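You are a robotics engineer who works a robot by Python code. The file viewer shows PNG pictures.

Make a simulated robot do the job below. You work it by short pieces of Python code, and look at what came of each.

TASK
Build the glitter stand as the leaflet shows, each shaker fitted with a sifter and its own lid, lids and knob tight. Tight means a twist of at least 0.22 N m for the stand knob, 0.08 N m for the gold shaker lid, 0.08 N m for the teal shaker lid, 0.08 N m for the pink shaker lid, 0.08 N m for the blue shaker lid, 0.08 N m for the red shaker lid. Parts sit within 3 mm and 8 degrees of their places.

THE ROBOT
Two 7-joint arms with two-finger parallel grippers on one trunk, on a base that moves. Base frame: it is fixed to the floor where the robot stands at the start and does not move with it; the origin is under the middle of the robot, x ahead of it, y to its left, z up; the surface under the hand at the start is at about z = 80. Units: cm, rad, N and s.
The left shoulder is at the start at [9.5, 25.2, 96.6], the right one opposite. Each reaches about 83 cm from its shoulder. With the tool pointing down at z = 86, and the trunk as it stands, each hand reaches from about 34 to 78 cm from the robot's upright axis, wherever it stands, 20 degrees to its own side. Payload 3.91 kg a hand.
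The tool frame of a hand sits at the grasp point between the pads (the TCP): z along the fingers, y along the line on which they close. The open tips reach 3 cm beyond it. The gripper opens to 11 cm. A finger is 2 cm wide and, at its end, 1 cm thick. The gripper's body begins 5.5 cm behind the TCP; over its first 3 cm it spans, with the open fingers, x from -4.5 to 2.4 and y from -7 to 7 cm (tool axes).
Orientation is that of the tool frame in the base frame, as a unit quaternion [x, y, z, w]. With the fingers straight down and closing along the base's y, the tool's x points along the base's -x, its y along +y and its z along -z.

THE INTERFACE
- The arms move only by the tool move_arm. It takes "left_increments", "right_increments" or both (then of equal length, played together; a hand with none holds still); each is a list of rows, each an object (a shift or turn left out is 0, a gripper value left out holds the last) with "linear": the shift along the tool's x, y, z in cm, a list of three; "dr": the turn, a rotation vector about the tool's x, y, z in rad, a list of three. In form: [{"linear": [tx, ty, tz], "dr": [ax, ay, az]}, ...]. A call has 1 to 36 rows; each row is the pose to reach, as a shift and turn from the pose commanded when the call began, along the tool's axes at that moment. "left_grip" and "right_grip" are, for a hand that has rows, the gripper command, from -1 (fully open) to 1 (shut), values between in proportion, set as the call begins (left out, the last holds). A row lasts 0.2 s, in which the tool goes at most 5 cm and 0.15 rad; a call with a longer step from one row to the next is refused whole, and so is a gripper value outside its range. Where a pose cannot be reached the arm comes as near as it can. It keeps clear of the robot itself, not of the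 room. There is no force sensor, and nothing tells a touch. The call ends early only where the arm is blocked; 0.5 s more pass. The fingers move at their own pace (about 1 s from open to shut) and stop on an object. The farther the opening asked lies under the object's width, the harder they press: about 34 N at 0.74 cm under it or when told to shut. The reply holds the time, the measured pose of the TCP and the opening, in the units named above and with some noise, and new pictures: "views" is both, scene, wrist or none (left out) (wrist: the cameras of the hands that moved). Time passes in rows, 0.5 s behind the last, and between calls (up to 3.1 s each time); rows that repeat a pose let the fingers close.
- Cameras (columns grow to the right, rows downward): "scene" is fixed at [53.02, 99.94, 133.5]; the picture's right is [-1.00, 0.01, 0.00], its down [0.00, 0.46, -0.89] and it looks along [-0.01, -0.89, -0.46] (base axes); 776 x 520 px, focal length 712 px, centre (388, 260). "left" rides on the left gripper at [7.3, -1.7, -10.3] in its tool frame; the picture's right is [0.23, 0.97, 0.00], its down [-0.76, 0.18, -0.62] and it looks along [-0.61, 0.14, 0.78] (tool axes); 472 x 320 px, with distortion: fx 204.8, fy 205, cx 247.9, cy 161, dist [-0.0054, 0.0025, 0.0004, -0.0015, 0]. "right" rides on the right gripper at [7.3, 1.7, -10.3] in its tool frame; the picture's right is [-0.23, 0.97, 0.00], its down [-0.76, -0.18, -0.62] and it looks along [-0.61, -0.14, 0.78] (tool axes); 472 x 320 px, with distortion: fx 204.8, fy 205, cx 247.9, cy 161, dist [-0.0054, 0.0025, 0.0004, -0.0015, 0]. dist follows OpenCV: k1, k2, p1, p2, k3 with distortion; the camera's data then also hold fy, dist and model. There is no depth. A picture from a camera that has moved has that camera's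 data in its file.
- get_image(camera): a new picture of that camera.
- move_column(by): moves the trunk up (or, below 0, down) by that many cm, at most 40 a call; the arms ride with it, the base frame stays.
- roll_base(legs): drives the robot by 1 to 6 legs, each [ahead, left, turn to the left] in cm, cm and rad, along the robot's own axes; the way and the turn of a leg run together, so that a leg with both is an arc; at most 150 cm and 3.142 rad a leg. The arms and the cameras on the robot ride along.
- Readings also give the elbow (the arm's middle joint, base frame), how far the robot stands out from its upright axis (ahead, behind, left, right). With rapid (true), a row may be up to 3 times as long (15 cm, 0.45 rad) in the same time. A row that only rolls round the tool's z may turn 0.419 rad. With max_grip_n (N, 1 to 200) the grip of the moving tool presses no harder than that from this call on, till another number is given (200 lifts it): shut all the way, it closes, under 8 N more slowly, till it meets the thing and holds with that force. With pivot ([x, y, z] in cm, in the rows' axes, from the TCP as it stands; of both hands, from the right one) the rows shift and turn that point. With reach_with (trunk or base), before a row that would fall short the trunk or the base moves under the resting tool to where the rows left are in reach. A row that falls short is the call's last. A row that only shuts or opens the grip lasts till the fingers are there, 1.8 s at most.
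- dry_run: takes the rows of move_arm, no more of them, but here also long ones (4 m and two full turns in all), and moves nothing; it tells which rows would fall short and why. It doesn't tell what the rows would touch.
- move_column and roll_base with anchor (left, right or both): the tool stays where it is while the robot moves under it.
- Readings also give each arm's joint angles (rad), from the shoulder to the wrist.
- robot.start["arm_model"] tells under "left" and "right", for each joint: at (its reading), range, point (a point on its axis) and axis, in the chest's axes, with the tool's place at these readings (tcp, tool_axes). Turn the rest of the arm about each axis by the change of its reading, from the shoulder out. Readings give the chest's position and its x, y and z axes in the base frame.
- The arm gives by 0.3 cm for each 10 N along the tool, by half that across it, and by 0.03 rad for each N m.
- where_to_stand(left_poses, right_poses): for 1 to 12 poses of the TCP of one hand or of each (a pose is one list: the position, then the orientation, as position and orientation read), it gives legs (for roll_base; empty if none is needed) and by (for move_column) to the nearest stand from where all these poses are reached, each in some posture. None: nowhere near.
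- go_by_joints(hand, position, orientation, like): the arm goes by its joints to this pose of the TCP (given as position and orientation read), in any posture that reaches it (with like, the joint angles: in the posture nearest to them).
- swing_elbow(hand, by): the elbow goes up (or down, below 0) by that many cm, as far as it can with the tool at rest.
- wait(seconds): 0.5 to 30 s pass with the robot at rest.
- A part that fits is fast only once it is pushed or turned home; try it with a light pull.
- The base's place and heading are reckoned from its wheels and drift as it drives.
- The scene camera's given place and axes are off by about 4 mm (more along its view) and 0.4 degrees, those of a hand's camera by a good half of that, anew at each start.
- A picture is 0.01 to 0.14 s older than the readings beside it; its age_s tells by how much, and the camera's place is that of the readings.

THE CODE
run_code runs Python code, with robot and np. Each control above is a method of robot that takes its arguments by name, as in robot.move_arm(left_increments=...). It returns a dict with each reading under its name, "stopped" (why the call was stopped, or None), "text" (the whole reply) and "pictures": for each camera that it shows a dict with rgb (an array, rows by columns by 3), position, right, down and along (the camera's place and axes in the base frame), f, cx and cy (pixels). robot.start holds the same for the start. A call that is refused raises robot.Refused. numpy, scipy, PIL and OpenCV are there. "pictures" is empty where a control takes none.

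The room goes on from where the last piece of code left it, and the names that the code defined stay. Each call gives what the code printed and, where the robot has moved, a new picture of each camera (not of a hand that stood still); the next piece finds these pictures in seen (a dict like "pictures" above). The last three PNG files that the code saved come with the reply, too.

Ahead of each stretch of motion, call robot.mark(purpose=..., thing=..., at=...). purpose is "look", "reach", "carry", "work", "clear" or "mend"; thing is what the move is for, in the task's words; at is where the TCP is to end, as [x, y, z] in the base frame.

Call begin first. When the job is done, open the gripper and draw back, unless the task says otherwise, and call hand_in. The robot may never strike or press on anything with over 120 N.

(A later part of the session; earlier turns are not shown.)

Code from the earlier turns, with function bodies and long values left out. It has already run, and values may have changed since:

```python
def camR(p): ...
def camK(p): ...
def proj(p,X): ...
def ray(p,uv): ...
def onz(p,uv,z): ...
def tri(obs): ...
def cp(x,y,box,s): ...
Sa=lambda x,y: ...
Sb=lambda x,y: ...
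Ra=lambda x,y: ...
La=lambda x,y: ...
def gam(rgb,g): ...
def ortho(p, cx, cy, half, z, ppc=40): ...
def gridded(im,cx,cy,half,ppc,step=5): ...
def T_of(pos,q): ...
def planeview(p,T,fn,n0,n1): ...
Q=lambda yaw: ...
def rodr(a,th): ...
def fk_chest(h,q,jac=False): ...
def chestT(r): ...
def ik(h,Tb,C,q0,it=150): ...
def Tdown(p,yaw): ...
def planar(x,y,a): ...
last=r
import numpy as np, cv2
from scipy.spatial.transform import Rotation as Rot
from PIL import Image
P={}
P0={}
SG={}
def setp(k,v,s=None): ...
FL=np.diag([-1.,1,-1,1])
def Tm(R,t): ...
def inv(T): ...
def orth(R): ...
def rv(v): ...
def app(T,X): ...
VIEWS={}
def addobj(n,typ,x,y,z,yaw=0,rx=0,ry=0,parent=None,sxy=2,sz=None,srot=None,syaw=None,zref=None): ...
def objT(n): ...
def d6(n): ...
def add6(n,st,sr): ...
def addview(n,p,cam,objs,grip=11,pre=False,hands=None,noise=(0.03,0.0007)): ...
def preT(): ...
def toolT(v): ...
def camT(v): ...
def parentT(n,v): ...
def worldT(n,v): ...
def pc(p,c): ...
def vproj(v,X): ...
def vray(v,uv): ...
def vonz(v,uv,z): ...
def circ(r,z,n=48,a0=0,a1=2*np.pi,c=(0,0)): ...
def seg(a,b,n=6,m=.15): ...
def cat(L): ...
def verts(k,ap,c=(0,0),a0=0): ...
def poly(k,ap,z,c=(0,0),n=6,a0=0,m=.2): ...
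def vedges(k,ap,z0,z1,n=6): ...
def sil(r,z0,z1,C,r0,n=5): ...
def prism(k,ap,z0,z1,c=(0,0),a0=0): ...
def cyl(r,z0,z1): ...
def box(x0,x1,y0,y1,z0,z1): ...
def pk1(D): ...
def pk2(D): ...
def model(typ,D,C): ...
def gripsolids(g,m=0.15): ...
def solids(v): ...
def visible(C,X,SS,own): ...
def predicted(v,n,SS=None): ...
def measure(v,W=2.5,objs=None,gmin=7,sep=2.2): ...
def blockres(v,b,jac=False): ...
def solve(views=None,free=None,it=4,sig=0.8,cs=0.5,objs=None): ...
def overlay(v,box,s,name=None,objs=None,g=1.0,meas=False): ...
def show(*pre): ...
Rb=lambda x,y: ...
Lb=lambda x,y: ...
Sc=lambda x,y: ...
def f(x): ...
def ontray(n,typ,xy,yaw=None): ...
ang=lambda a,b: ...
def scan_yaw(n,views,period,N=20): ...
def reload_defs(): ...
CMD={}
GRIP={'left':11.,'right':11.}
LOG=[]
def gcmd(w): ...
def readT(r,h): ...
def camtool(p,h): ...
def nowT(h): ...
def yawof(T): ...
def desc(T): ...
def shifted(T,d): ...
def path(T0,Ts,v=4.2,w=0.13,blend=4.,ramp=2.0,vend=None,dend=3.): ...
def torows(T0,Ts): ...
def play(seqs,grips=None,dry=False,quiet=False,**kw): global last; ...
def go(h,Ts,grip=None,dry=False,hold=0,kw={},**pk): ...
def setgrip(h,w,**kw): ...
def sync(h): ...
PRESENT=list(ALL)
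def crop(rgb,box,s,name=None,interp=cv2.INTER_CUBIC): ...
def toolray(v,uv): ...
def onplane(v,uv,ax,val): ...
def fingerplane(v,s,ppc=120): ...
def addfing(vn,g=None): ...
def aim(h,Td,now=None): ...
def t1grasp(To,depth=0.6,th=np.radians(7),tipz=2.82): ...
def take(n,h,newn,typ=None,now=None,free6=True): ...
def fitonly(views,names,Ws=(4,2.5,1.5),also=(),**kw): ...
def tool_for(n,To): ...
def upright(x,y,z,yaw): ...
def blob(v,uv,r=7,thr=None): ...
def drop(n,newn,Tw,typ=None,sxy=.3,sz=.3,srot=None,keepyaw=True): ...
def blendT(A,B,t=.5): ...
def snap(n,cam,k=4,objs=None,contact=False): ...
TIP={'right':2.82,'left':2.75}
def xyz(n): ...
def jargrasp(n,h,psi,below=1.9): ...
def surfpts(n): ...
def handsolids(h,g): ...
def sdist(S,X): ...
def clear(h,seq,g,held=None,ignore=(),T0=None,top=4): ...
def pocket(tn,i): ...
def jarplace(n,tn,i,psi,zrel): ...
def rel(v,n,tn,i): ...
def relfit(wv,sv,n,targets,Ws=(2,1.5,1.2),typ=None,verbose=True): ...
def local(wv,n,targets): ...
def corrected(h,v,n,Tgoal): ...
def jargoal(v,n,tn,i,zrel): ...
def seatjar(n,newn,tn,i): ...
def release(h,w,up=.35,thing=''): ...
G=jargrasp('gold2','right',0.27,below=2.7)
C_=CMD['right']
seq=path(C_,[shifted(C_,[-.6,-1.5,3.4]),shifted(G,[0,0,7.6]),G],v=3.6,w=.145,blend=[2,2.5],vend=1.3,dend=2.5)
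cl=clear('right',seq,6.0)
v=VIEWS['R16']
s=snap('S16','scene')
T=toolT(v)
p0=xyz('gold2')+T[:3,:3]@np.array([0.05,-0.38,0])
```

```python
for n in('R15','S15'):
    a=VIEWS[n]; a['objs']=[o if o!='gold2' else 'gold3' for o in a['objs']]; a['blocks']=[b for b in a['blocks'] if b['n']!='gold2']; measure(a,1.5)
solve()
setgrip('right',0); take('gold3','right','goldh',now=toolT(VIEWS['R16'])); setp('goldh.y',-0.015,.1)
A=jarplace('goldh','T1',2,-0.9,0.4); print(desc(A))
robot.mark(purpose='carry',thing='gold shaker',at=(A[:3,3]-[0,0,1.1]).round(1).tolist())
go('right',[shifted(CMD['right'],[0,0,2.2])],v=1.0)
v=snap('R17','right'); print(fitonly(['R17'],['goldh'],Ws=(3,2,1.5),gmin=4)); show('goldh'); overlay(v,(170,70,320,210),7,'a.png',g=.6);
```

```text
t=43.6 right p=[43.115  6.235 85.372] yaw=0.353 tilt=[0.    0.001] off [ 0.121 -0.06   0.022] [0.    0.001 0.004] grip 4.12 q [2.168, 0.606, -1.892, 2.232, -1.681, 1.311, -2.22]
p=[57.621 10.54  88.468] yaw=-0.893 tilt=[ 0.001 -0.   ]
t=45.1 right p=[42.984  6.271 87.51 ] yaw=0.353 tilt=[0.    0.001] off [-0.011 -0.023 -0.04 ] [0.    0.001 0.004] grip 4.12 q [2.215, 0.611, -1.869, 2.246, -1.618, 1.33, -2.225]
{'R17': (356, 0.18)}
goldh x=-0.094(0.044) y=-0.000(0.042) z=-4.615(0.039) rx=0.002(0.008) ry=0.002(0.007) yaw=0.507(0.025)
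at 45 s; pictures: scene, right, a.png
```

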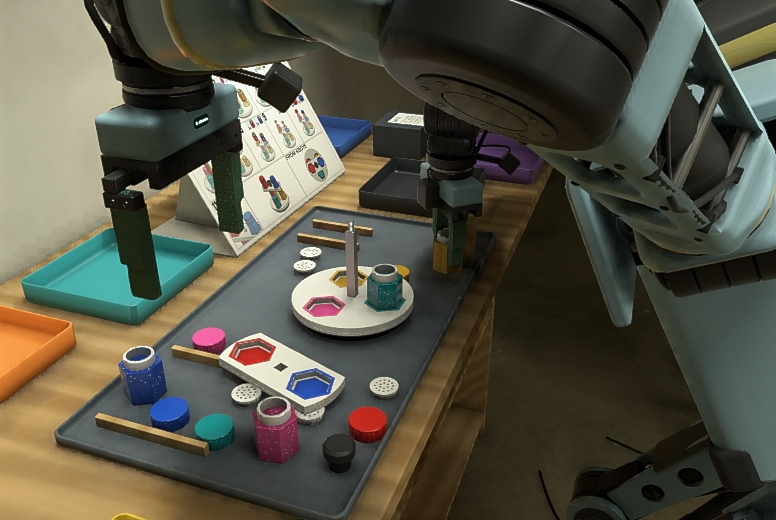

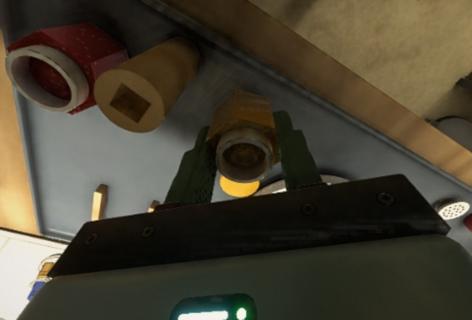

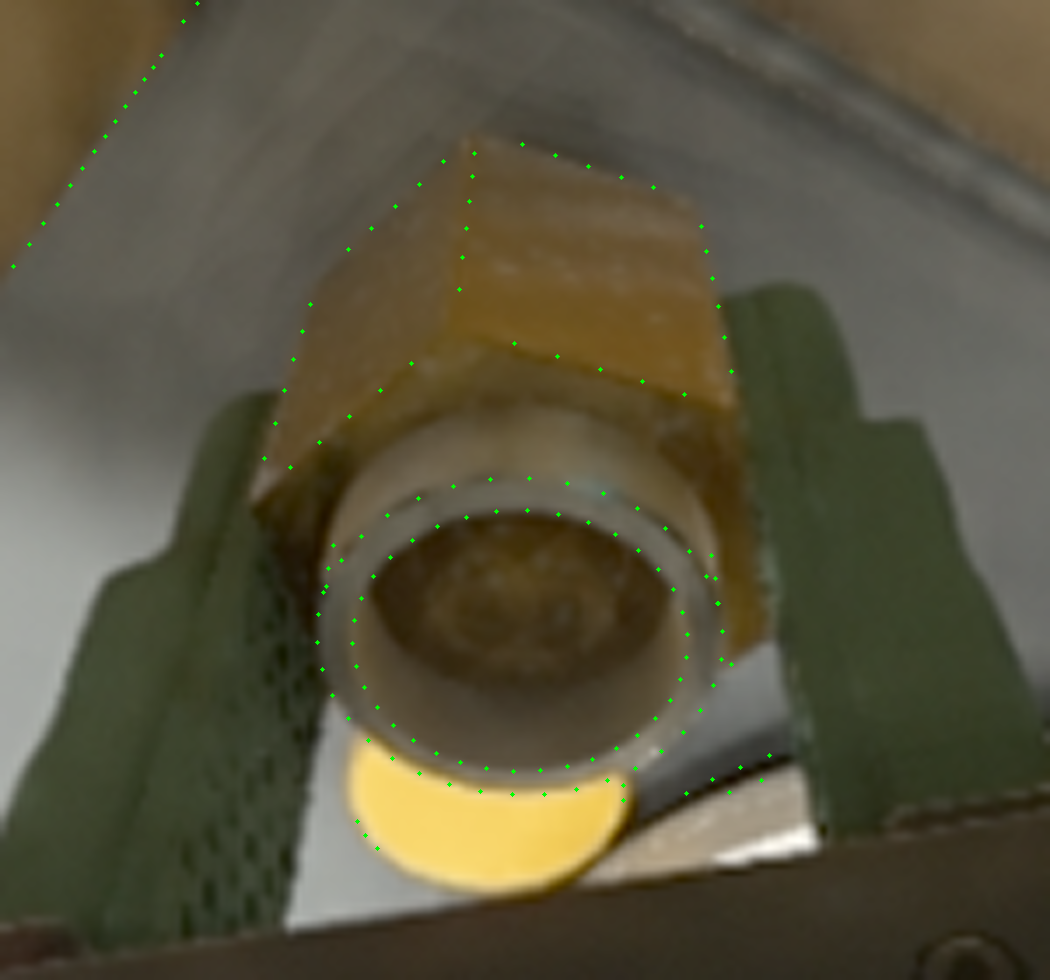

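```python
def flats(n,period=np.pi/3):
    """the pads lie on two flats: yaw and side tilt in the hand are known"""
    y=np.pi/2+np.round((P[n+'.yaw']-np.pi/2)/period)*period; setp(n+'.yaw',y,.004); setp(n+'.rx',0,.003); P0[n+'.ry']=0; SG[n+'.ry']=.01
flats('goldh'); fitonly(['R17'],['goldh'],Ws=(1.5,),gmin=4); show('goldh')
A=jarplace('goldh','T1',2,-0.9,0.4); print(desc(A))
C_=CMD['right']; W1=shifted(C_,[0.6,0,2.8]); W2=shifted(A,[-0.8,-1.5,2.2]); seq=path(C_,[W1,W2,A],v=2.4,w=.12,blend=[2,1.5],vend=0.9,dend=1.0,ramp=3)
cl=clear('right',seq,4.2,'goldh'); print(cl)
if cl[0][0]>0.3 and cl[1][0]>0.7:
    play({'right':seq})
    v=snap('R18','right'); v['skip'].add(('t1','floor')); print(fitonly(['R18'],['goldh'],Ws=(3,2,1.5))); local('R18','goldh',['T1','tealP','base']); show('vR18','goldh'); rel(v,'goldh','T1',2)
    s=snap('S18','scene'); s['skip'].add('goldh'); relfit('R18','S18','goldh',['T1','tealP','base']); rel(v,'tmp','T1',2)
    overlay(v,(150,20,350,200),6,'a.png'); s['hands']['right']=(toolT(v),4.1); overlay(s,(300,210,400,310),9,'b.png')
```

```text
goldh x=-0.099(0.039) y=-0.001(0.018) z=-4.609(0.038) rx=0.000(0.003) ry=0.002(0.005) yaw=0.523(0.004)
p=[57.6   10.551 88.485] yaw=-0.900 tilt=[-0.002 -0.001]
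[(0.39, 'T1', 'held', 16), (1.28, 'base', 'rail', 16), (2.56, 'spc', 'fing', 0), (2.78, 'goldL', 'held', 2)]
t=48.8 right p=[57.578 10.456 88.391] yaw=-0.899 tilt=[-0.001 -0.007] off [-0.023 -0.094 -0.094] [ 0.001 -0.006  0.001] grip 4.12 q [2.206, 0.281, -1.824, 1.656, -1.475, 1.342, -1.246]
{'R18': (426, 0.19)}
vR18 t0=0.060(0.007) r0=0.001(0.001) t1=-0.024(0.006) r1=0.000(0.001) t2=-0.032(0.014) r2=-0.000(0.001)
goldh x=-0.094(0.029) y=-0.015(0.018) z=-4.603(0.034) rx=-0.000(0.003) ry=0.000(0.004) yaw=0.525(0.004)
bottom - pocket [-0.054 -0.04   0.377] yaw 0.003 tilt [-0.002 -0.006]
{'R18': (313, 0.18), 'S18': (389, 0.14)}
tmp x=57.487(0.021) y=10.579(0.036) z=83.847(0.034) rx=-0.002(0.005) ry=-0.007(0.004) yaw=-0.368(0.010)
bottom - pocket [-0.055 -0.04   0.371] yaw 0.009 tilt [-0.002 -0.007]
at 49 s; pictures: scene, right, a.png, b.png
```

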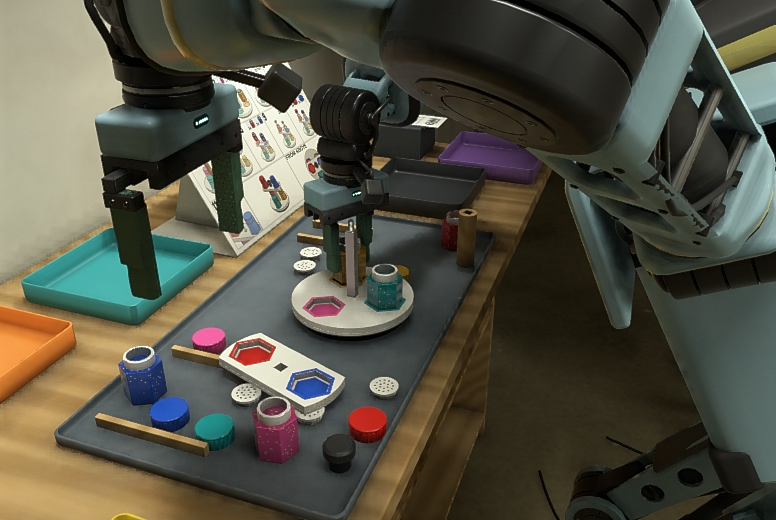

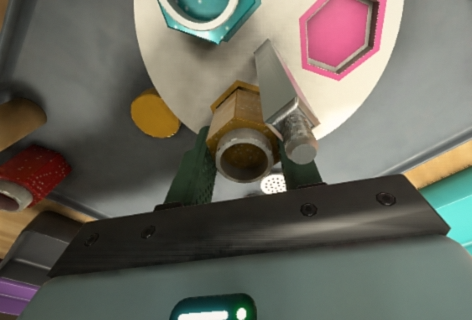

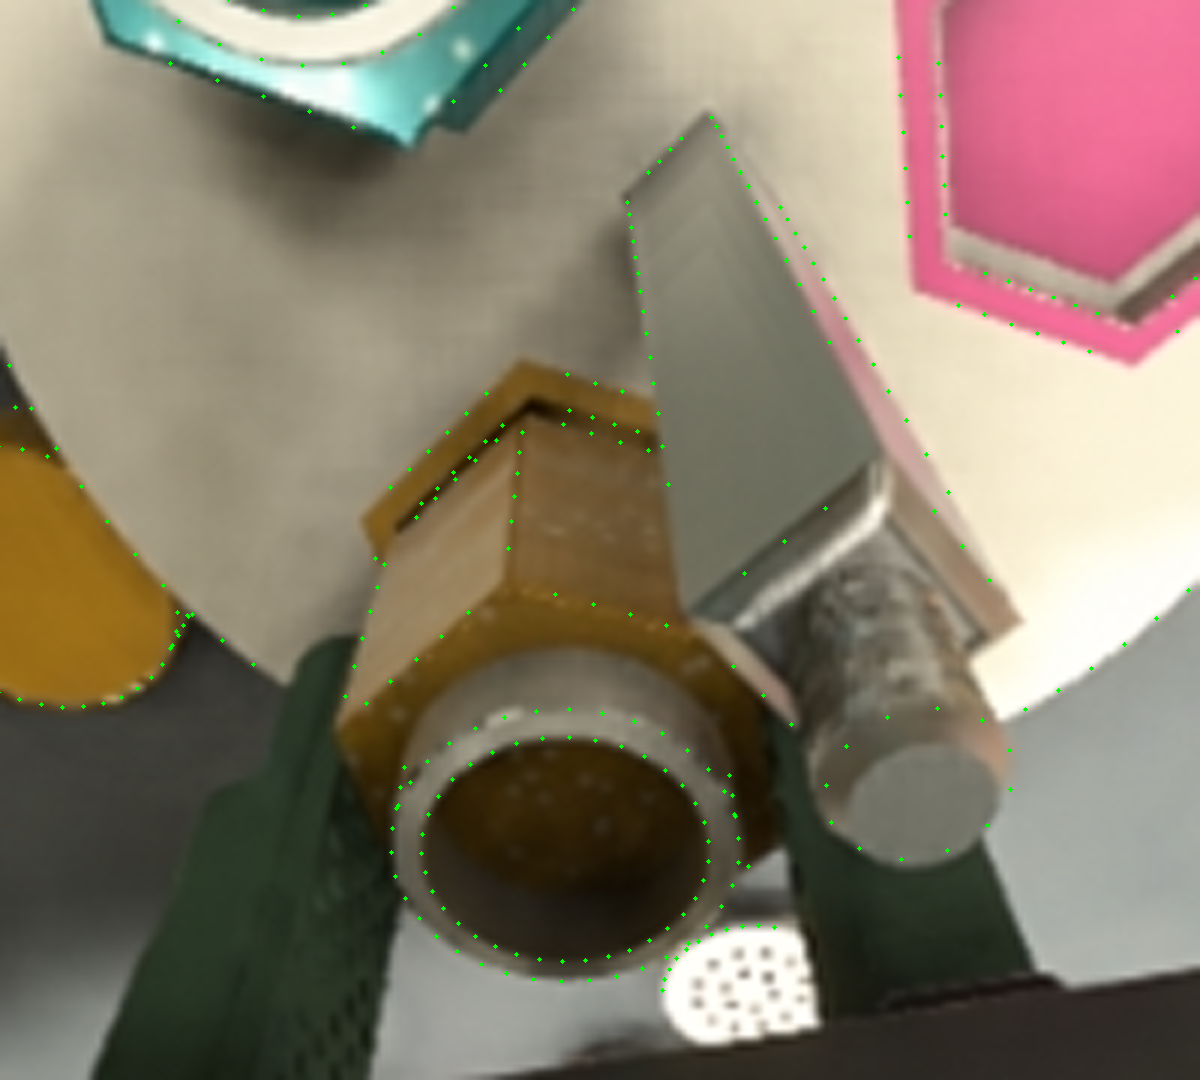

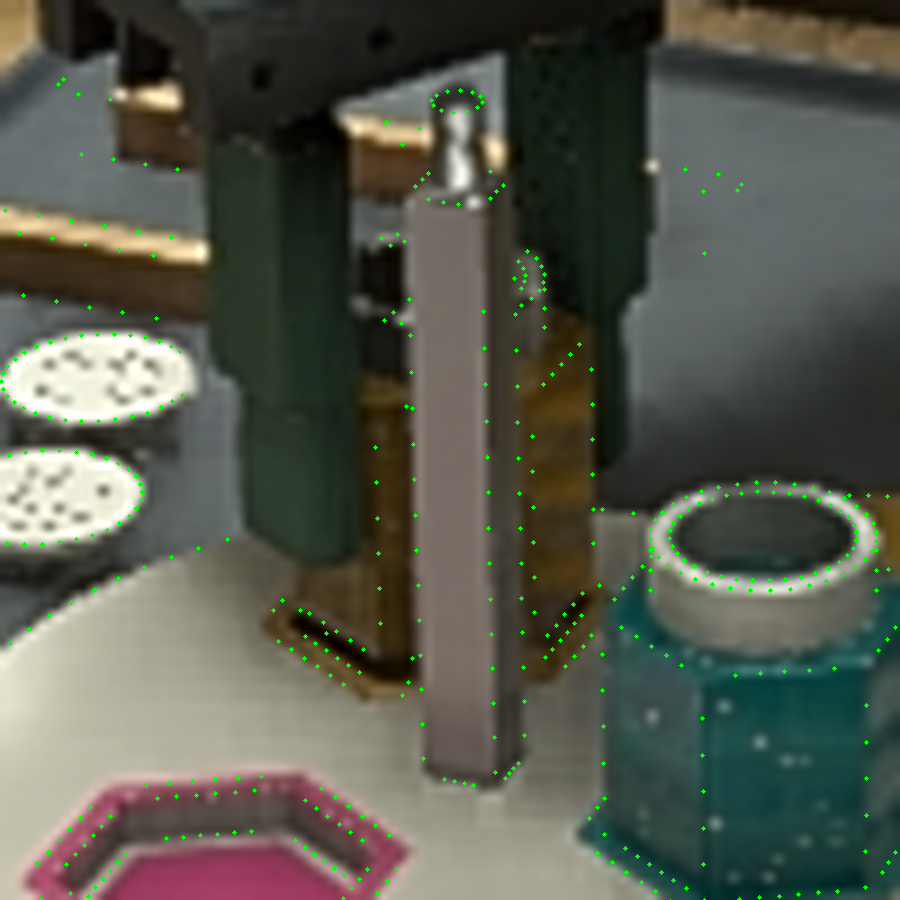

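```python
cnt=[100]
def nv(h):
    cnt[0]+=1; return {'left':'L','right':'R','scene':'S'}[h]+str(cnt[0])
def look(h,n,targets,contact=False,Ws=(3,2,1.5),gmin=5):
    nm=nv(h); v=snap(nm,h,contact=contact); v['skip']|={('t1','floor'),('t2','floor')}
    fitonly([nm],[n] if n else [],Ws=Ws,gmin=gmin)
    if n: local(nm,n,targets)
    return v
def freeze(v,n):
    """keep the view for the bundle, without the held thing"""
    v['skip'].add(n); v['blocks']=[b for b in v['blocks'] if b['n']!=n]
def insertjar(h,v,n,tn,i,targets):
    A=corrected(h,v,n,jargoal(v,n,tn,i,-0.35))
    play({h:[shifted(A,[0,0,z]) for z in(.62,.45,.22,0)]})
    v=look(h,n,targets,True); d,da=rel(v,n,tn,i)
    if d[2]<-0.2 and GRIP[h]>3.9:
        C_=CMD[h]; play({h:[shifted(C_,[0,0,-z]) for z in(.25,.5,.62)]})
        v=look(h,n,targets,True); d,da=rel(v,n,tn,i); show(n)
    return v,d
v,d=insertjar('right',VIEWS['R18'],'goldh','T1',2,['T1','tealP','base'])
overlay(v,(150,20,350,200),6,'a.png');
```

```text
t=49.9 right p=[57.682 10.575 87.62 ] yaw=-0.900 tilt=[-0.002  0.004] off [-0.001 -0.007 -0.138] [-0.002 -0.001  0.003] grip 4.12 q [2.19, 0.274, -1.827, 1.639, -1.477, 1.34, -1.255]
bottom - pocket [ 0.046  0.017 -0.316] yaw 0.001 tilt [0.    0.006]
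t=50.7 right p=[57.706 10.556 87.359] yaw=-0.899 tilt=[-0.     0.001] off [ 0.023 -0.026  0.221] [-0.    -0.005  0.004] grip 4.12 q [2.183, 0.272, -1.831, 1.639, -1.485, 1.333, -1.255]
bottom - pocket [ 0.065  0.001 -0.734] yaw 0.002 tilt [0.002 0.003]
goldh x=-0.109(0.050) y=-0.012(0.020) z=-4.603(0.039) rx=0.000(0.003) ry=0.002(0.007) yaw=0.524(0.004)
at 51 s; pictures: scene, right, a.png
```

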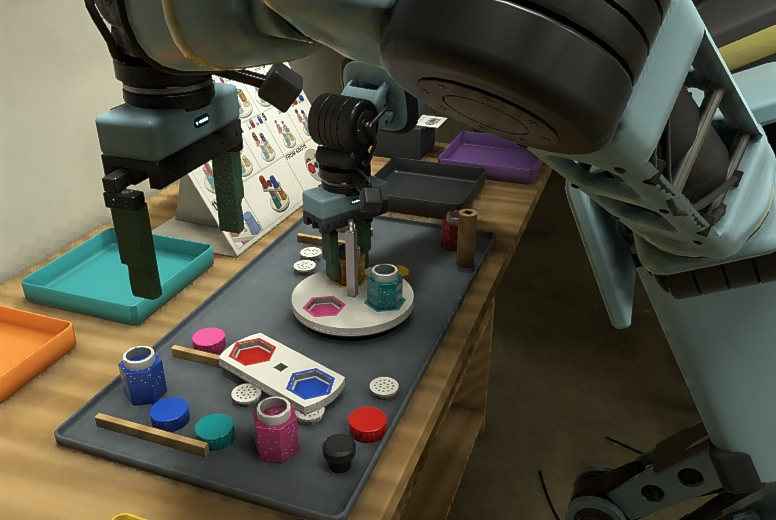

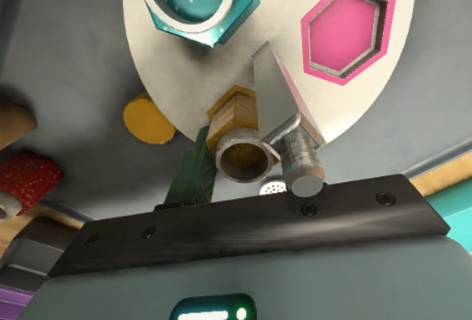

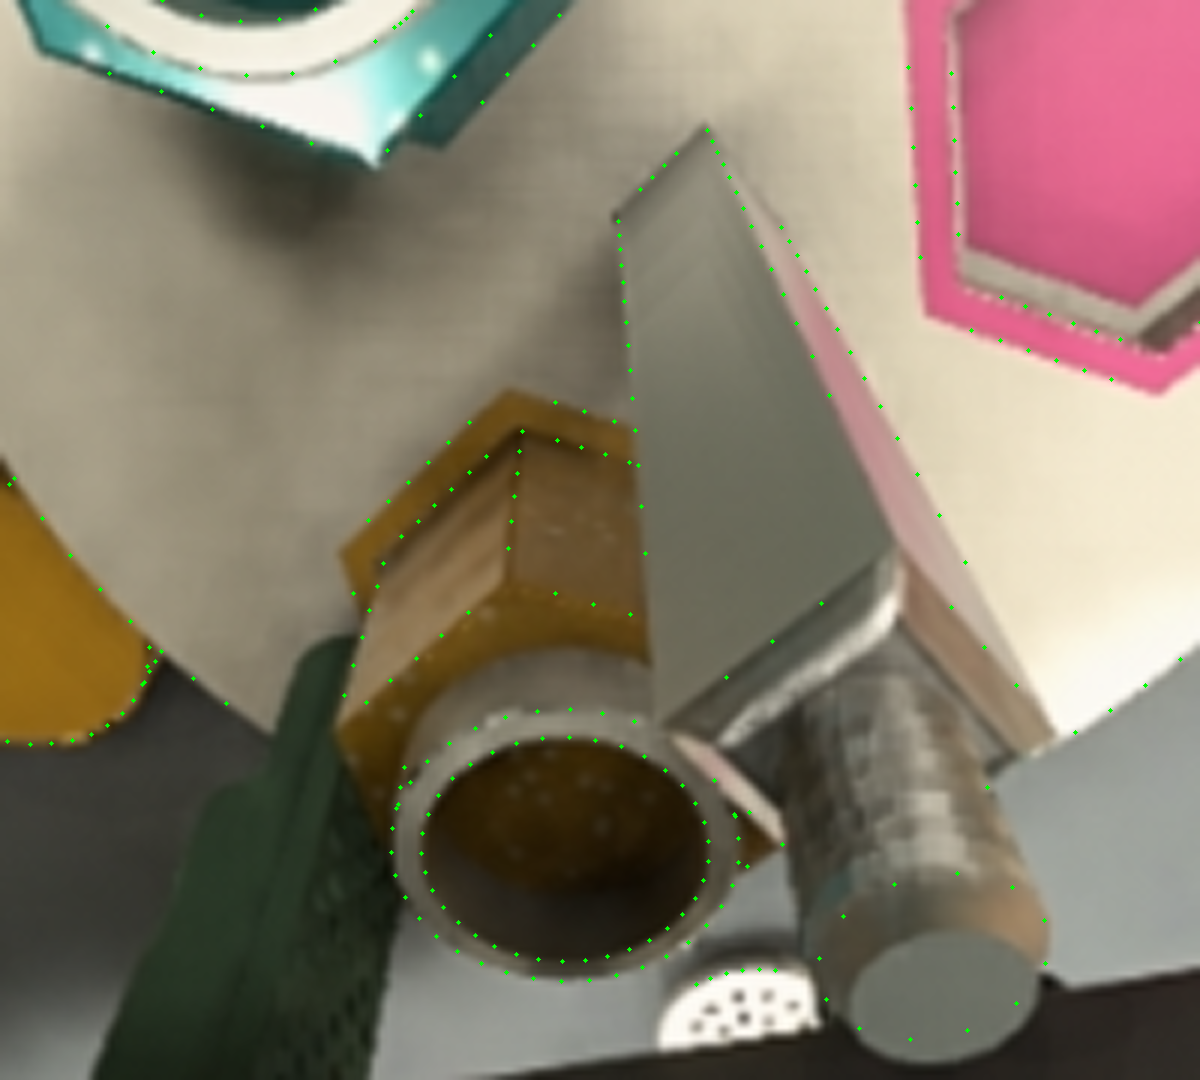

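```python
SEAT=-0.7; seatjar('goldh','goldP','T1',2); freeze(VIEWS['R18'],'goldh')
def sifgrasp(n,h,psi,below=0.4): return Tdown(xyz(n)+[0,0,P['s.h']-below+TIP[h]],psi)
G=sifgrasp('sif2','right',-1.15); C_=shifted(CMD['right'],[0,0,.3])
seq=path(C_,[shifted(C_,[0,0,6.2]),shifted(G,[0,0,8]),shifted(G,[0,0,2.0])],v=3.6,blend=[2.0,4],vend=1.5,dend=1.5)
cl=clear('right',seq,5.6,T0=C_); print(cl,clear('right',[G],5.6,T0=shifted(G,[0,0,2])))
if cl[0][0]>0.55:
    release('right',5.6,up=.3,thing='gold shaker')
    robot.mark(purpose='reach',thing='sifter',at=G[:3,3].round(1).tolist())
    play({'right':seq})
    v=look('right',None,None); solve(); show('v'+v['n'],'sif1','sif2','s','goldP')
    overlay(v,(150,0,400,200),5,'a.png')
C2=chestT(last); q0=np.array(last['left_joint angles'])
for psi in(-0.19,):
  for tgt in((64.08,42.8,99),(66,48,105)):
    for seed in([2.4,0.7,-1.5,1.9,-1.2,1.6,-1.8],[2.0,0.9,-2.0,1.9,-1.6,1.3,-1.8],[2.4,0.7,-1.5,1.9,2.0,-1.6,1.3]):
        q1,e,m=ik('left',Tdown(tgt,psi),C2,seed,100); print(tgt,q1.round(2),round(e,2))
        for t in(.25,.5,.75):
            T,J,pt=fk_chest('left',q0+t*(q1-q0),True); T=C2@T; print('   ',T[:3,3].round(0),T[:3,2].round(2),'elbow',app(C2,pt[3]).round(0))
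```

```text
[(0.61, 'goldP', 'tip', 0), (1.05, 'base', 'rail', 0), (1.38, 'T1', 'tip', 0), (1.6, 'bat3', 'tip', 9)] [(0.94, 'bat3', 'tip', 0), (1.09, 'sif2', 'tip', 0), (1.21, 'sif1', 'tip', 0), (5.45, 'goldP', 'cam', 0)]
opened 5.63
t=53.8 right p=[64.173 -1.248 86.122] yaw=-1.149 tilt=[ 0.002 -0.003] off [ 0.078 -0.133 -0.072] [ 0.002 -0.003  0.001] grip 5.63 q [2.136, 0.354, -1.852, 1.306, -1.447, 1.33, -1.415]
vR103 t0=-0.015(0.030) r0=0.000(0.001) t1=-0.033(0.029) r1=0.000(0.001) t2=-0.023(0.030) r2=-0.000(0.001)
sif1 x=64.697(0.031) y=3.395(0.031)
sif2 x=64.121(0.031) y=-1.122(0.032)
s r=1.705(0.003) h=1.013(0.008)
goldP x=57.543(0.000) y=10.619(0.000) z=82.776(0.000) yaw=2.765(0.000)
(64.08, 42.8, 99) [ 2.24  1.09 -1.54  2.07 -1.42  1.69 -1.99] 0.0
    [ 83.  61. 117.] [ 0.88 -0.15 -0.45] elbow [ 40.  80. 123.]
    [ 79.  52. 121.] [ 0.7  -0.7   0.16] elbow [ 41.  82. 114.]
    [ 64.  38. 110.] [-0.16 -0.95 -0.27] elbow [ 47.  79. 109.]
(64.08, 42.8, 99) [ 2.25  1.09 -1.54  2.07 -1.42  1.69 -1.99] 0.0
    [ 83.  61. 117.] [ 0.88 -0.15 -0.45] elbow [ 40.  80. 123.]
    [ 79.  52. 121.] [ 0.7  -0.7   0.16] elbow [ 41.  82. 114.]
    [ 64.  38. 110.] [-0.16 -0.95 -0.27] elbow [ 47.  79. 109.]
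(64.08, 42.8, 99) [ 2.23  1.09 -1.52  2.07  1.72 -1.7   1.16] 0.0
    [ 66.  62. 107.] [ 0.02 -0.1  -0.99] elbow [ 40.  80. 123.]
    [ 65.  61. 100.] [-0.06 -0.25 -0.97] elbow [ 41.  82. 114.]
    [65. 51. 97.] [-0.13 -0.24 -0.96] elbow [ 47.  79. 109.]
(66, 48, 105) [ 2.35  1.18 -1.49  1.97 -1.34  1.84 -2.15] 0.0
    [ 83.  61. 121.] [ 0.91 -0.17 -0.39] elbow [ 40.  80. 124.]
    [ 78.  55. 127.] [ 0.68 -0.69  0.24] elbow [ 40.  83. 115.]
    [ 65.  42. 115.] [-0.12 -0.96 -0.26] elbow [ 46.  80. 111.]
(66, 48, 105) [ 2.35  1.18 -1.49  1.97 -1.34  1.83 -2.15] 0.0
    [ 83.  61. 121.] [ 0.91 -0.17 -0.39] elbow [ 40.  80. 124.]
    [ 78.  55. 127.] [ 0.68 -0.69  0.24] elbow [ 39.  83. 115.]
    [ 65.  42. 115.] [-0.12 -0.96 -0.26] elbow [ 46.  80. 111.]
(66, 48, 105) [ 2.34  1.18 -1.48  1.97  1.8  -1.84  1.  ] 0.0
    [ 66.  62. 109.] [ 0.03 -0.1  -0.99] elbow [ 40.  80. 124.]
    [ 65.  63. 104.] [-0.04 -0.25 -0.97] elbow [ 40.  83. 115.]
    [ 66.  55. 102.] [-0.1  -0.24 -0.96] elbow [ 46.  80. 110.]
at 54 s; pictures: scene, right, a.png
```

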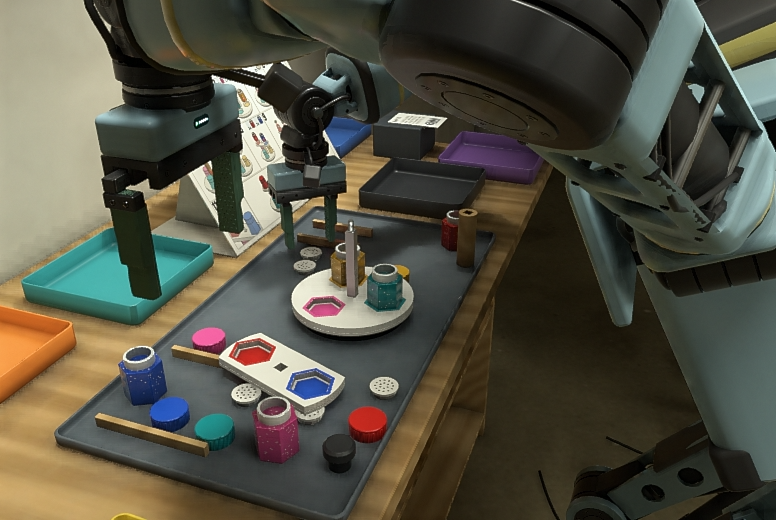

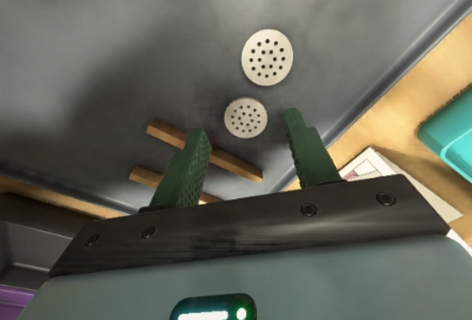

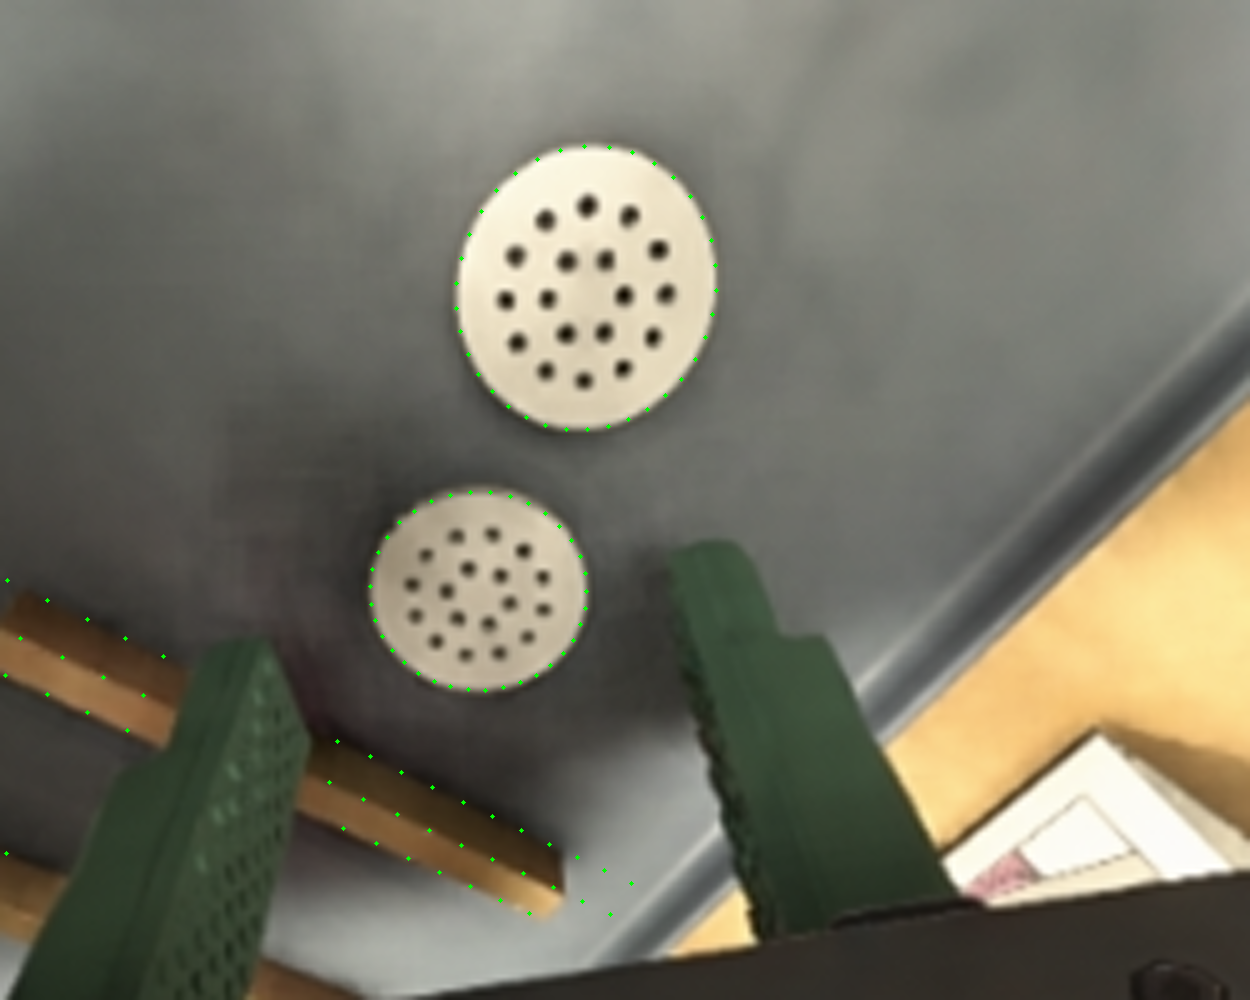

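```python
for n in('bat3','bat4'):
    for a in VIEWS.values(): a['skip'].add(n); a['blocks']=[b for b in a['blocks'] if b['n']!=n]
G=jargrasp('pink','left',-0.19,below=2.5); print(desc(G),clear('left',[G],5.8,T0=shifted(G,[0,0,6])))
Hv=shifted(G,[0,0,11.0]); q1,e,m=ik('left',Hv,C2,[2.23,1.09,-1.52,2.07,1.72,-1.7,1.16],100); print(q1,e)
for t in np.linspace(.1,1,10):
    T=C2@fk_chest('left',q0+t*(q1-q0)); print('   ',T[:3,3].round(0),T[:3,2].round(2))
robot.mark(purpose='reach',thing='pink shaker',at=G[:3,3].round(1).tolist())
try:
    last=robot.go_by_joints(hand='left',position=Hv[:3,3].tolist(),orientation=Rot.from_matrix(Hv[:3,:3]).as_quat().tolist(),like=q1.tolist()); print(last['text'])
    CMD['left']=Hv.copy(); print(desc(nowT('left')),desc(Hv))
    v=look('left',None,None,contact=True); addfing(v['n']); measure(v,1.5); solve(); show('v'+v['n'],'left','pink','t2'); overlay(v,(0,0,472,220),3,'a.png')
except robot.Refused as e: print('refused',e)
```

```text
p=[64.028 42.793 85.495] yaw=-0.193 tilt=[-0.  0.] [(0.8, 'pink', 'tip', 0), (0.88, 't2', 'tip', 0), (0.89, 'sif5', 'tip', 0), (4.41, 'sif4', 'tip', 0)]
[ 2.164  1.096 -1.524  2.088  1.666 -1.658  1.158] 2.2731788670334666e-14
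    [ 68.  55. 109.] [ 0.02 -0.02 -1.  ]
    [ 67.  60. 108.] [ 0.02 -0.06 -1.  ]
    [ 66.  63. 105.] [ 0.01 -0.12 -0.99]
    [ 65.  63. 102.] [-0.02 -0.18 -0.98]
    [65. 61. 99.] [-0.06 -0.23 -0.97]
    [65. 58. 97.] [-0.09 -0.25 -0.96]
    [65. 53. 96.] [-0.12 -0.24 -0.96]
    [64. 49. 95.] [-0.12 -0.19 -0.97]
    [64. 46. 96.] [-0.08 -0.11 -0.99]
    [64. 43. 96.] [-0.  0. -1.]
time_s: 58.9
left_position: [64.03, 42.76, 96.44]
left_orientation: [0.097, 0.995, -0.002, -0.002]
left_grip_width: 10.99
left_joint angles: [2.094, 1.096, -1.454, 2.082, 1.648, -1.681, 1.15]
left_elbow: [54.26, 71.76, 111.66]
right_position: [64.32, -1.3, 86.14]
right_orientation: [0.543, 0.839, 0.0, -0.001]
right_grip_width: 5.63
right_joint angles: [2.128, 0.353, -1.848, 1.3, -1.449, 1.333, -1.419]
right_elbow: [37.31, -15.04, 111.84]
trunk travel left (down, up): [-37.4, 14.0]
robot x, y, heading: [12.45, 30.46, -0.358]
stands out: [65.1, 29.9, 60.3, 41.6]
chest position: [17.49, 28.52, 112.09]
chest axes: [[0.8209, -0.3035, -0.4838], [0.3467, 0.938, 0.0], [0.4538, -0.1677, 0.8752]]
p=[63.897 42.76  96.49 ] yaw=-0.195 tilt=[-0.003  0.005] p=[64.028 42.793 96.495] yaw=-0.193 tilt=[-0.  0.]
vL104 t0=0.022(0.040) r0=-0.001(0.001) t1=0.120(0.039) r1=0.000(0.001) t2=0.046(0.042) r2=-0.000(0.001)
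left t0=0.004(0.059) r0=-0.002(0.001) t1=-0.022(0.070) r1=-0.004(0.001) t2=-0.016(0.070) r2=-0.001(0.001)
pink x=64.036(0.045) y=42.783(0.045) yaw=0.330(0.006)
t2 r=7.838(0.011) w=3.443(0.006) rp=4.811(0.007) x=64.857(0.038) y=31.661(0.037) z=83.218(0.062) rx=-0.012(0.001) ry=-0.034(0.001) yaw=-0.667(0.001)
at 59 s; pictures: scene, left, a.png
```

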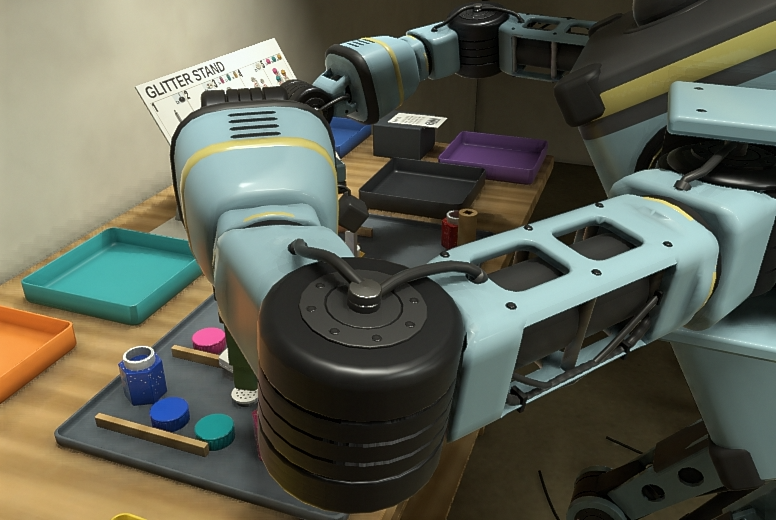

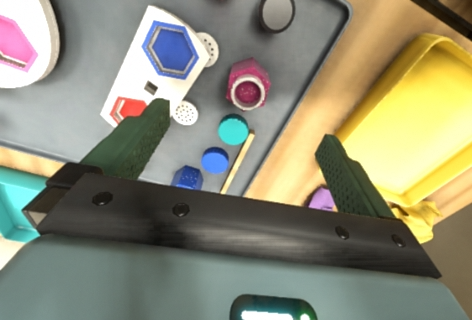

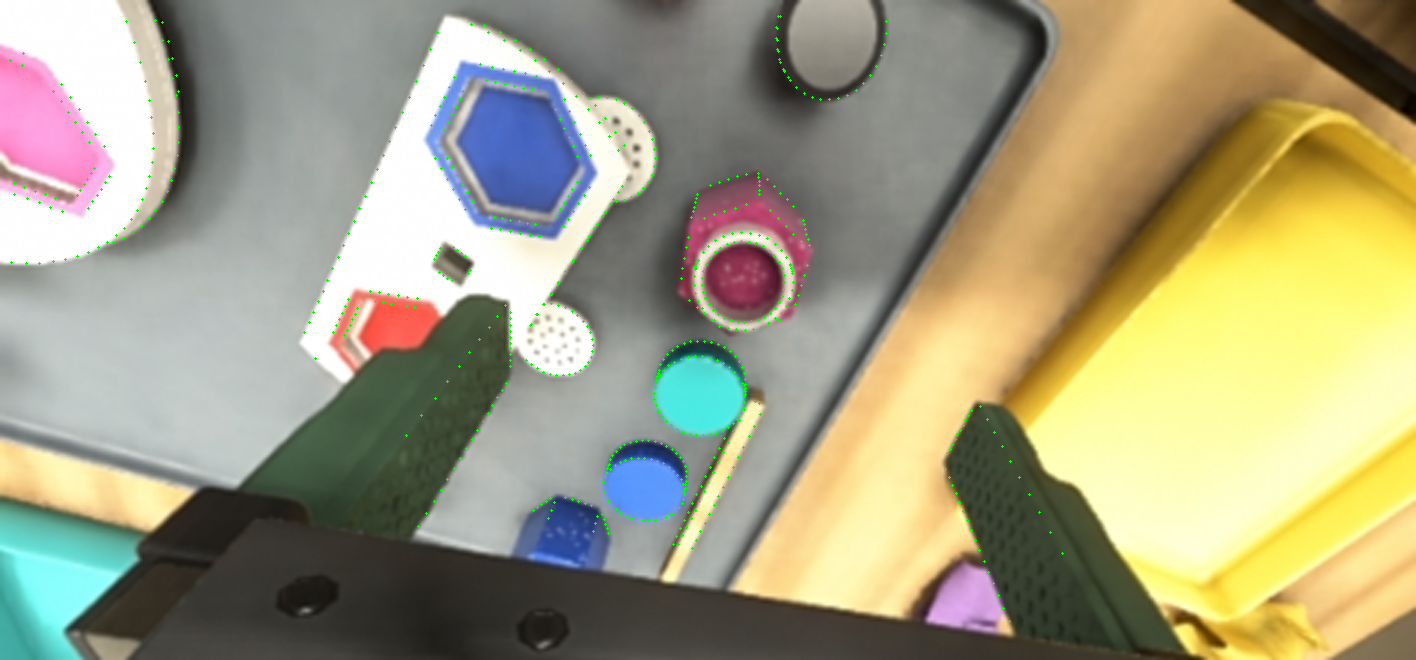

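```python
G=jargrasp('pink','left',-0.19,below=2.5)
go('left',[G],grip=5.8,v=2.6,vend=1.2,dend=2.5)
v=look('left',None,None); addfing(v['n']); measure(v,1.5); solve(); show('v'+v['n'],'pink','fleft'); print('jar in hand frame',desc(inv(toolT(v)@FL)@objT('pink')@FL)); overlay(v,(60,0,400,220),4,'a.png'); vP=v
```

```text
t=60.7 left p=[63.853 42.743 85.535] yaw=-0.194 tilt=[-0.003  0.005] off [-0.183 -0.04   0.038] [-0.003  0.005 -0.001] grip 5.77 q [1.913, 1.093, -1.58, 2.072, 1.433, -1.471, 1.147]
vL105 t0=0.058(0.034) r0=-0.000(0.001) t1=0.074(0.033) r1=0.000(0.001) t2=0.064(0.036) r2=0.000(0.001)
pink x=64.028(0.044) y=42.768(0.044) yaw=0.331(0.005)
fleft x=-0.066(0.054) y=0.036(0.052) z=0.043(0.073)
jar in hand frame p=[ 0.185 -0.027 -4.678] yaw=0.525 tilt=[ 0.003 -0.004]
at 61 s; pictures: scene, left, a.png
```

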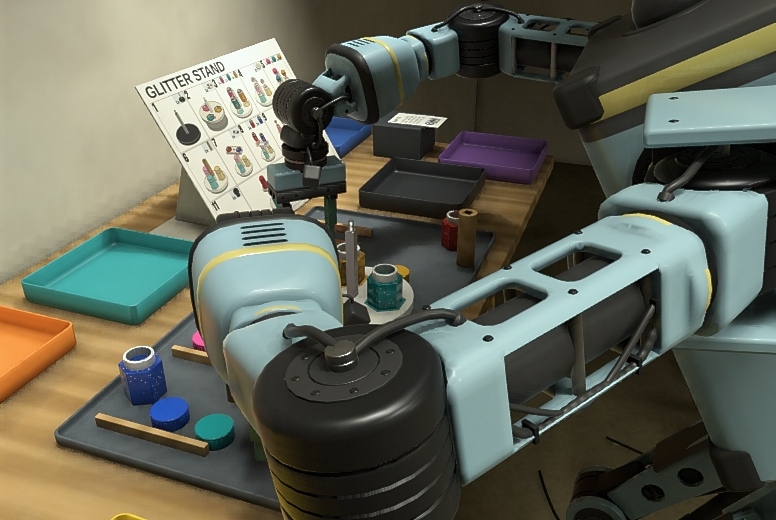

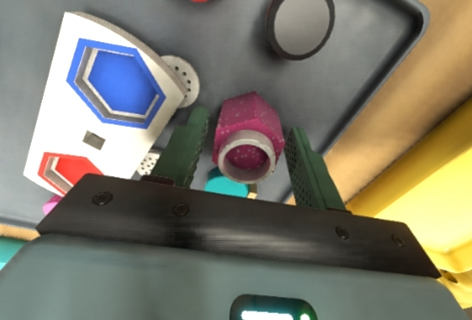

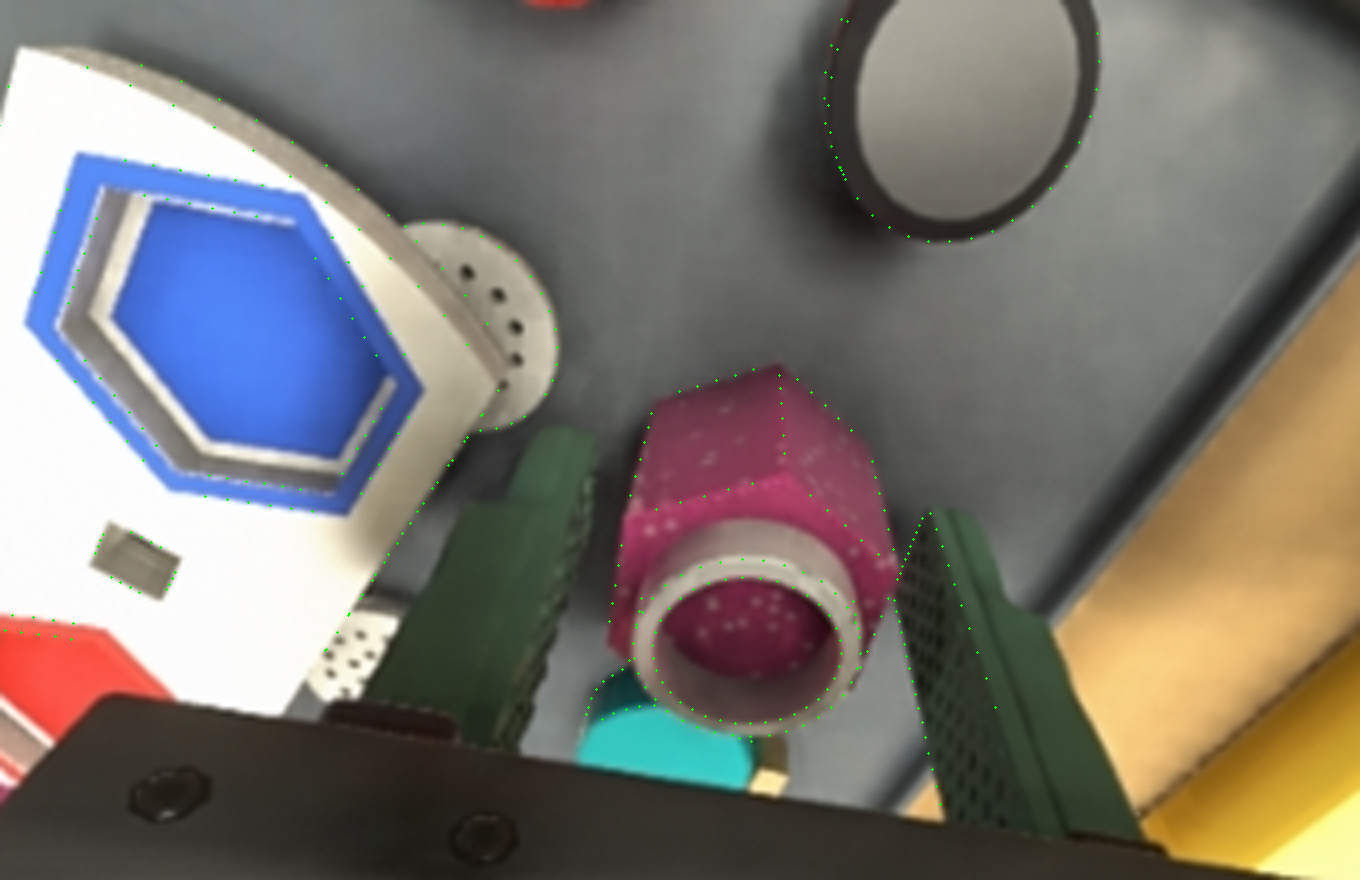

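```python
setgrip('left',0); take('pink','left','pinkh',now=toolT(vP)); flats('pinkh')
A=jarplace('pinkh','T1',1,0.15,0.4); print(desc(A))
C_=CMD['left']; W1=shifted(C_,[0,0,4.8]); W2=shifted(A,[0.3,1.0,2.0]); seq=path(C_,[W1,W2,A],v=2.8,w=.12,blend=[2,1.5],vend=0.9,dend=1.0,ramp=3)
cl=clear('left',seq,4.2,'pinkh'); print(cl); d=play({'left':seq},dry=True); print(d)
if cl[0][0]>0.3 and cl[1][0]>0.6 and 'every' in d and GRIP['left']>3.9:
    robot.mark(purpose='carry',thing='pink shaker',at=(A[:3,3]-[0,0,1.1]).round(1).tolist())
    play({'left':seq})
    v=look('left','pinkh',['T1','tealP','goldP','base']); show('v'+v['n'],'pinkh'); rel(v,'pinkh','T1',1); vH=v
    overlay(v,(130,0,370,200),5,'a.png')
```

```text
t=61.8 left p=[63.854 42.735 85.536] yaw=-0.194 tilt=[-0.002  0.004] off [-0.181 -0.048  0.039] [-0.002  0.004 -0.001] grip 4.13 q [1.913, 1.093, -1.578, 2.072, 1.433, -1.471, 1.147]
p=[60.462 18.349 88.56 ] yaw=0.146 tilt=[-0.001  0.004]
[(0.4, 'T1', 'held', 14), (1.16, 'base', 'rail', 14), (1.38, 'sif5', 'tip', 0), (1.67, 't2', 'tip', 0)]
every row is in reach
t=65.3 left p=[60.272 18.285 88.467] yaw=0.148 tilt=[0.    0.005] off [-0.19  -0.064 -0.093] [0.001 0.001 0.002] grip 4.13 q [1.976, 0.368, -1.545, 1.698, 1.478, -1.573, 1.831]
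vL106 t0=0.017(0.006) r0=-0.000(0.001) t1=0.004(0.005) r1=-0.000(0.001) t2=-0.003(0.012) r2=0.001(0.001)
pinkh x=0.192(0.034) y=0.059(0.018) z=-4.710(0.036) rx=0.000(0.003) ry=0.002(0.005) yaw=0.522(0.004)
bottom - pocket [-0.149  0.052  0.311] yaw -0.000 tilt [0.001 0.007]
at 65 s; pictures: scene, left, a.png
```

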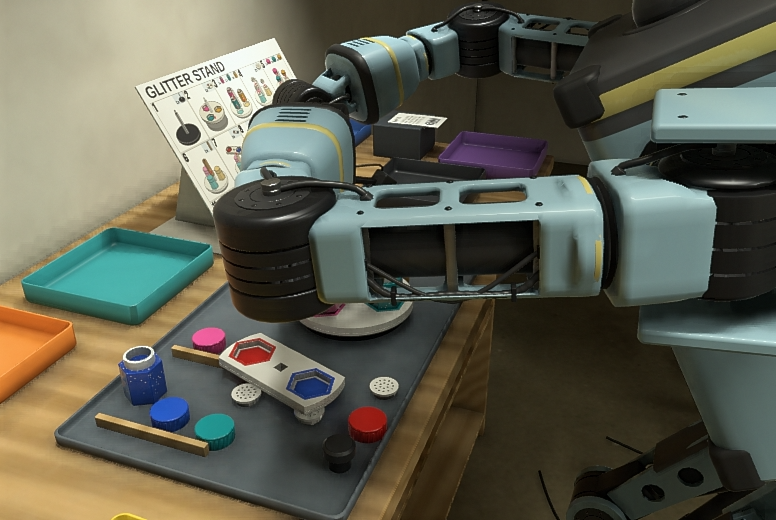

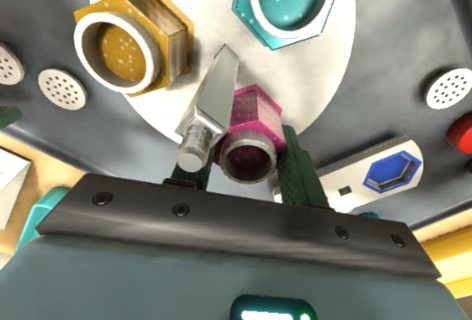

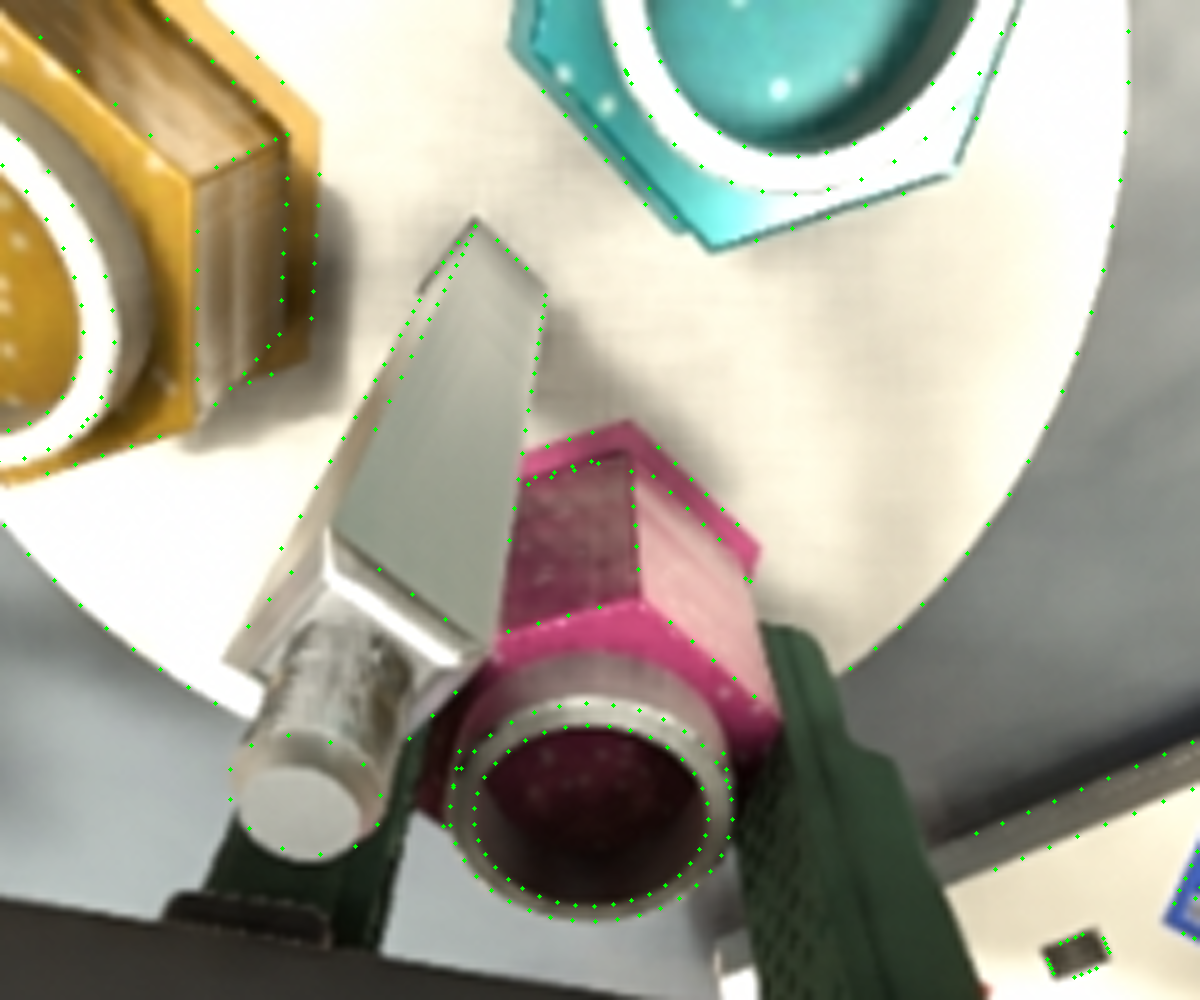

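```python
v,d=insertjar('left',vH,'pinkh','T1',1,['T1','tealP','goldP','base'])
overlay(v,(130,0,370,200),5,'a.png');
```

```text
t=66.4 left p=[60.409 18.393 87.839] yaw=0.147 tilt=[-0.001 -0.004] off [-0.171  0.093 -0.06 ] [ 0.    -0.002  0.001] grip 4.13 q [1.967, 0.368, -1.552, 1.698, 1.461, -1.564, 1.831]
bottom - pocket [-0.033  0.032 -0.337] yaw -0.001 tilt [-0.     0.001]
t=67.2 left p=[60.419 18.402 87.528] yaw=0.148 tilt=[ 0.001 -0.004] off [-0.161  0.102  0.249] [ 0.002 -0.001  0.002] grip 4.13 q [1.958, 0.368, -1.555, 1.695, 1.452, -1.559, 1.829]
bottom - pocket [-0.006  0.046 -0.761] yaw -0.000 tilt [0.001 0.001]
pinkh x=0.181(0.058) y=0.063(0.020) z=-4.716(0.042) rx=0.001(0.003) ry=0.004(0.007) yaw=0.522(0.004)
at 67 s; pictures: scene, left, a.png
```

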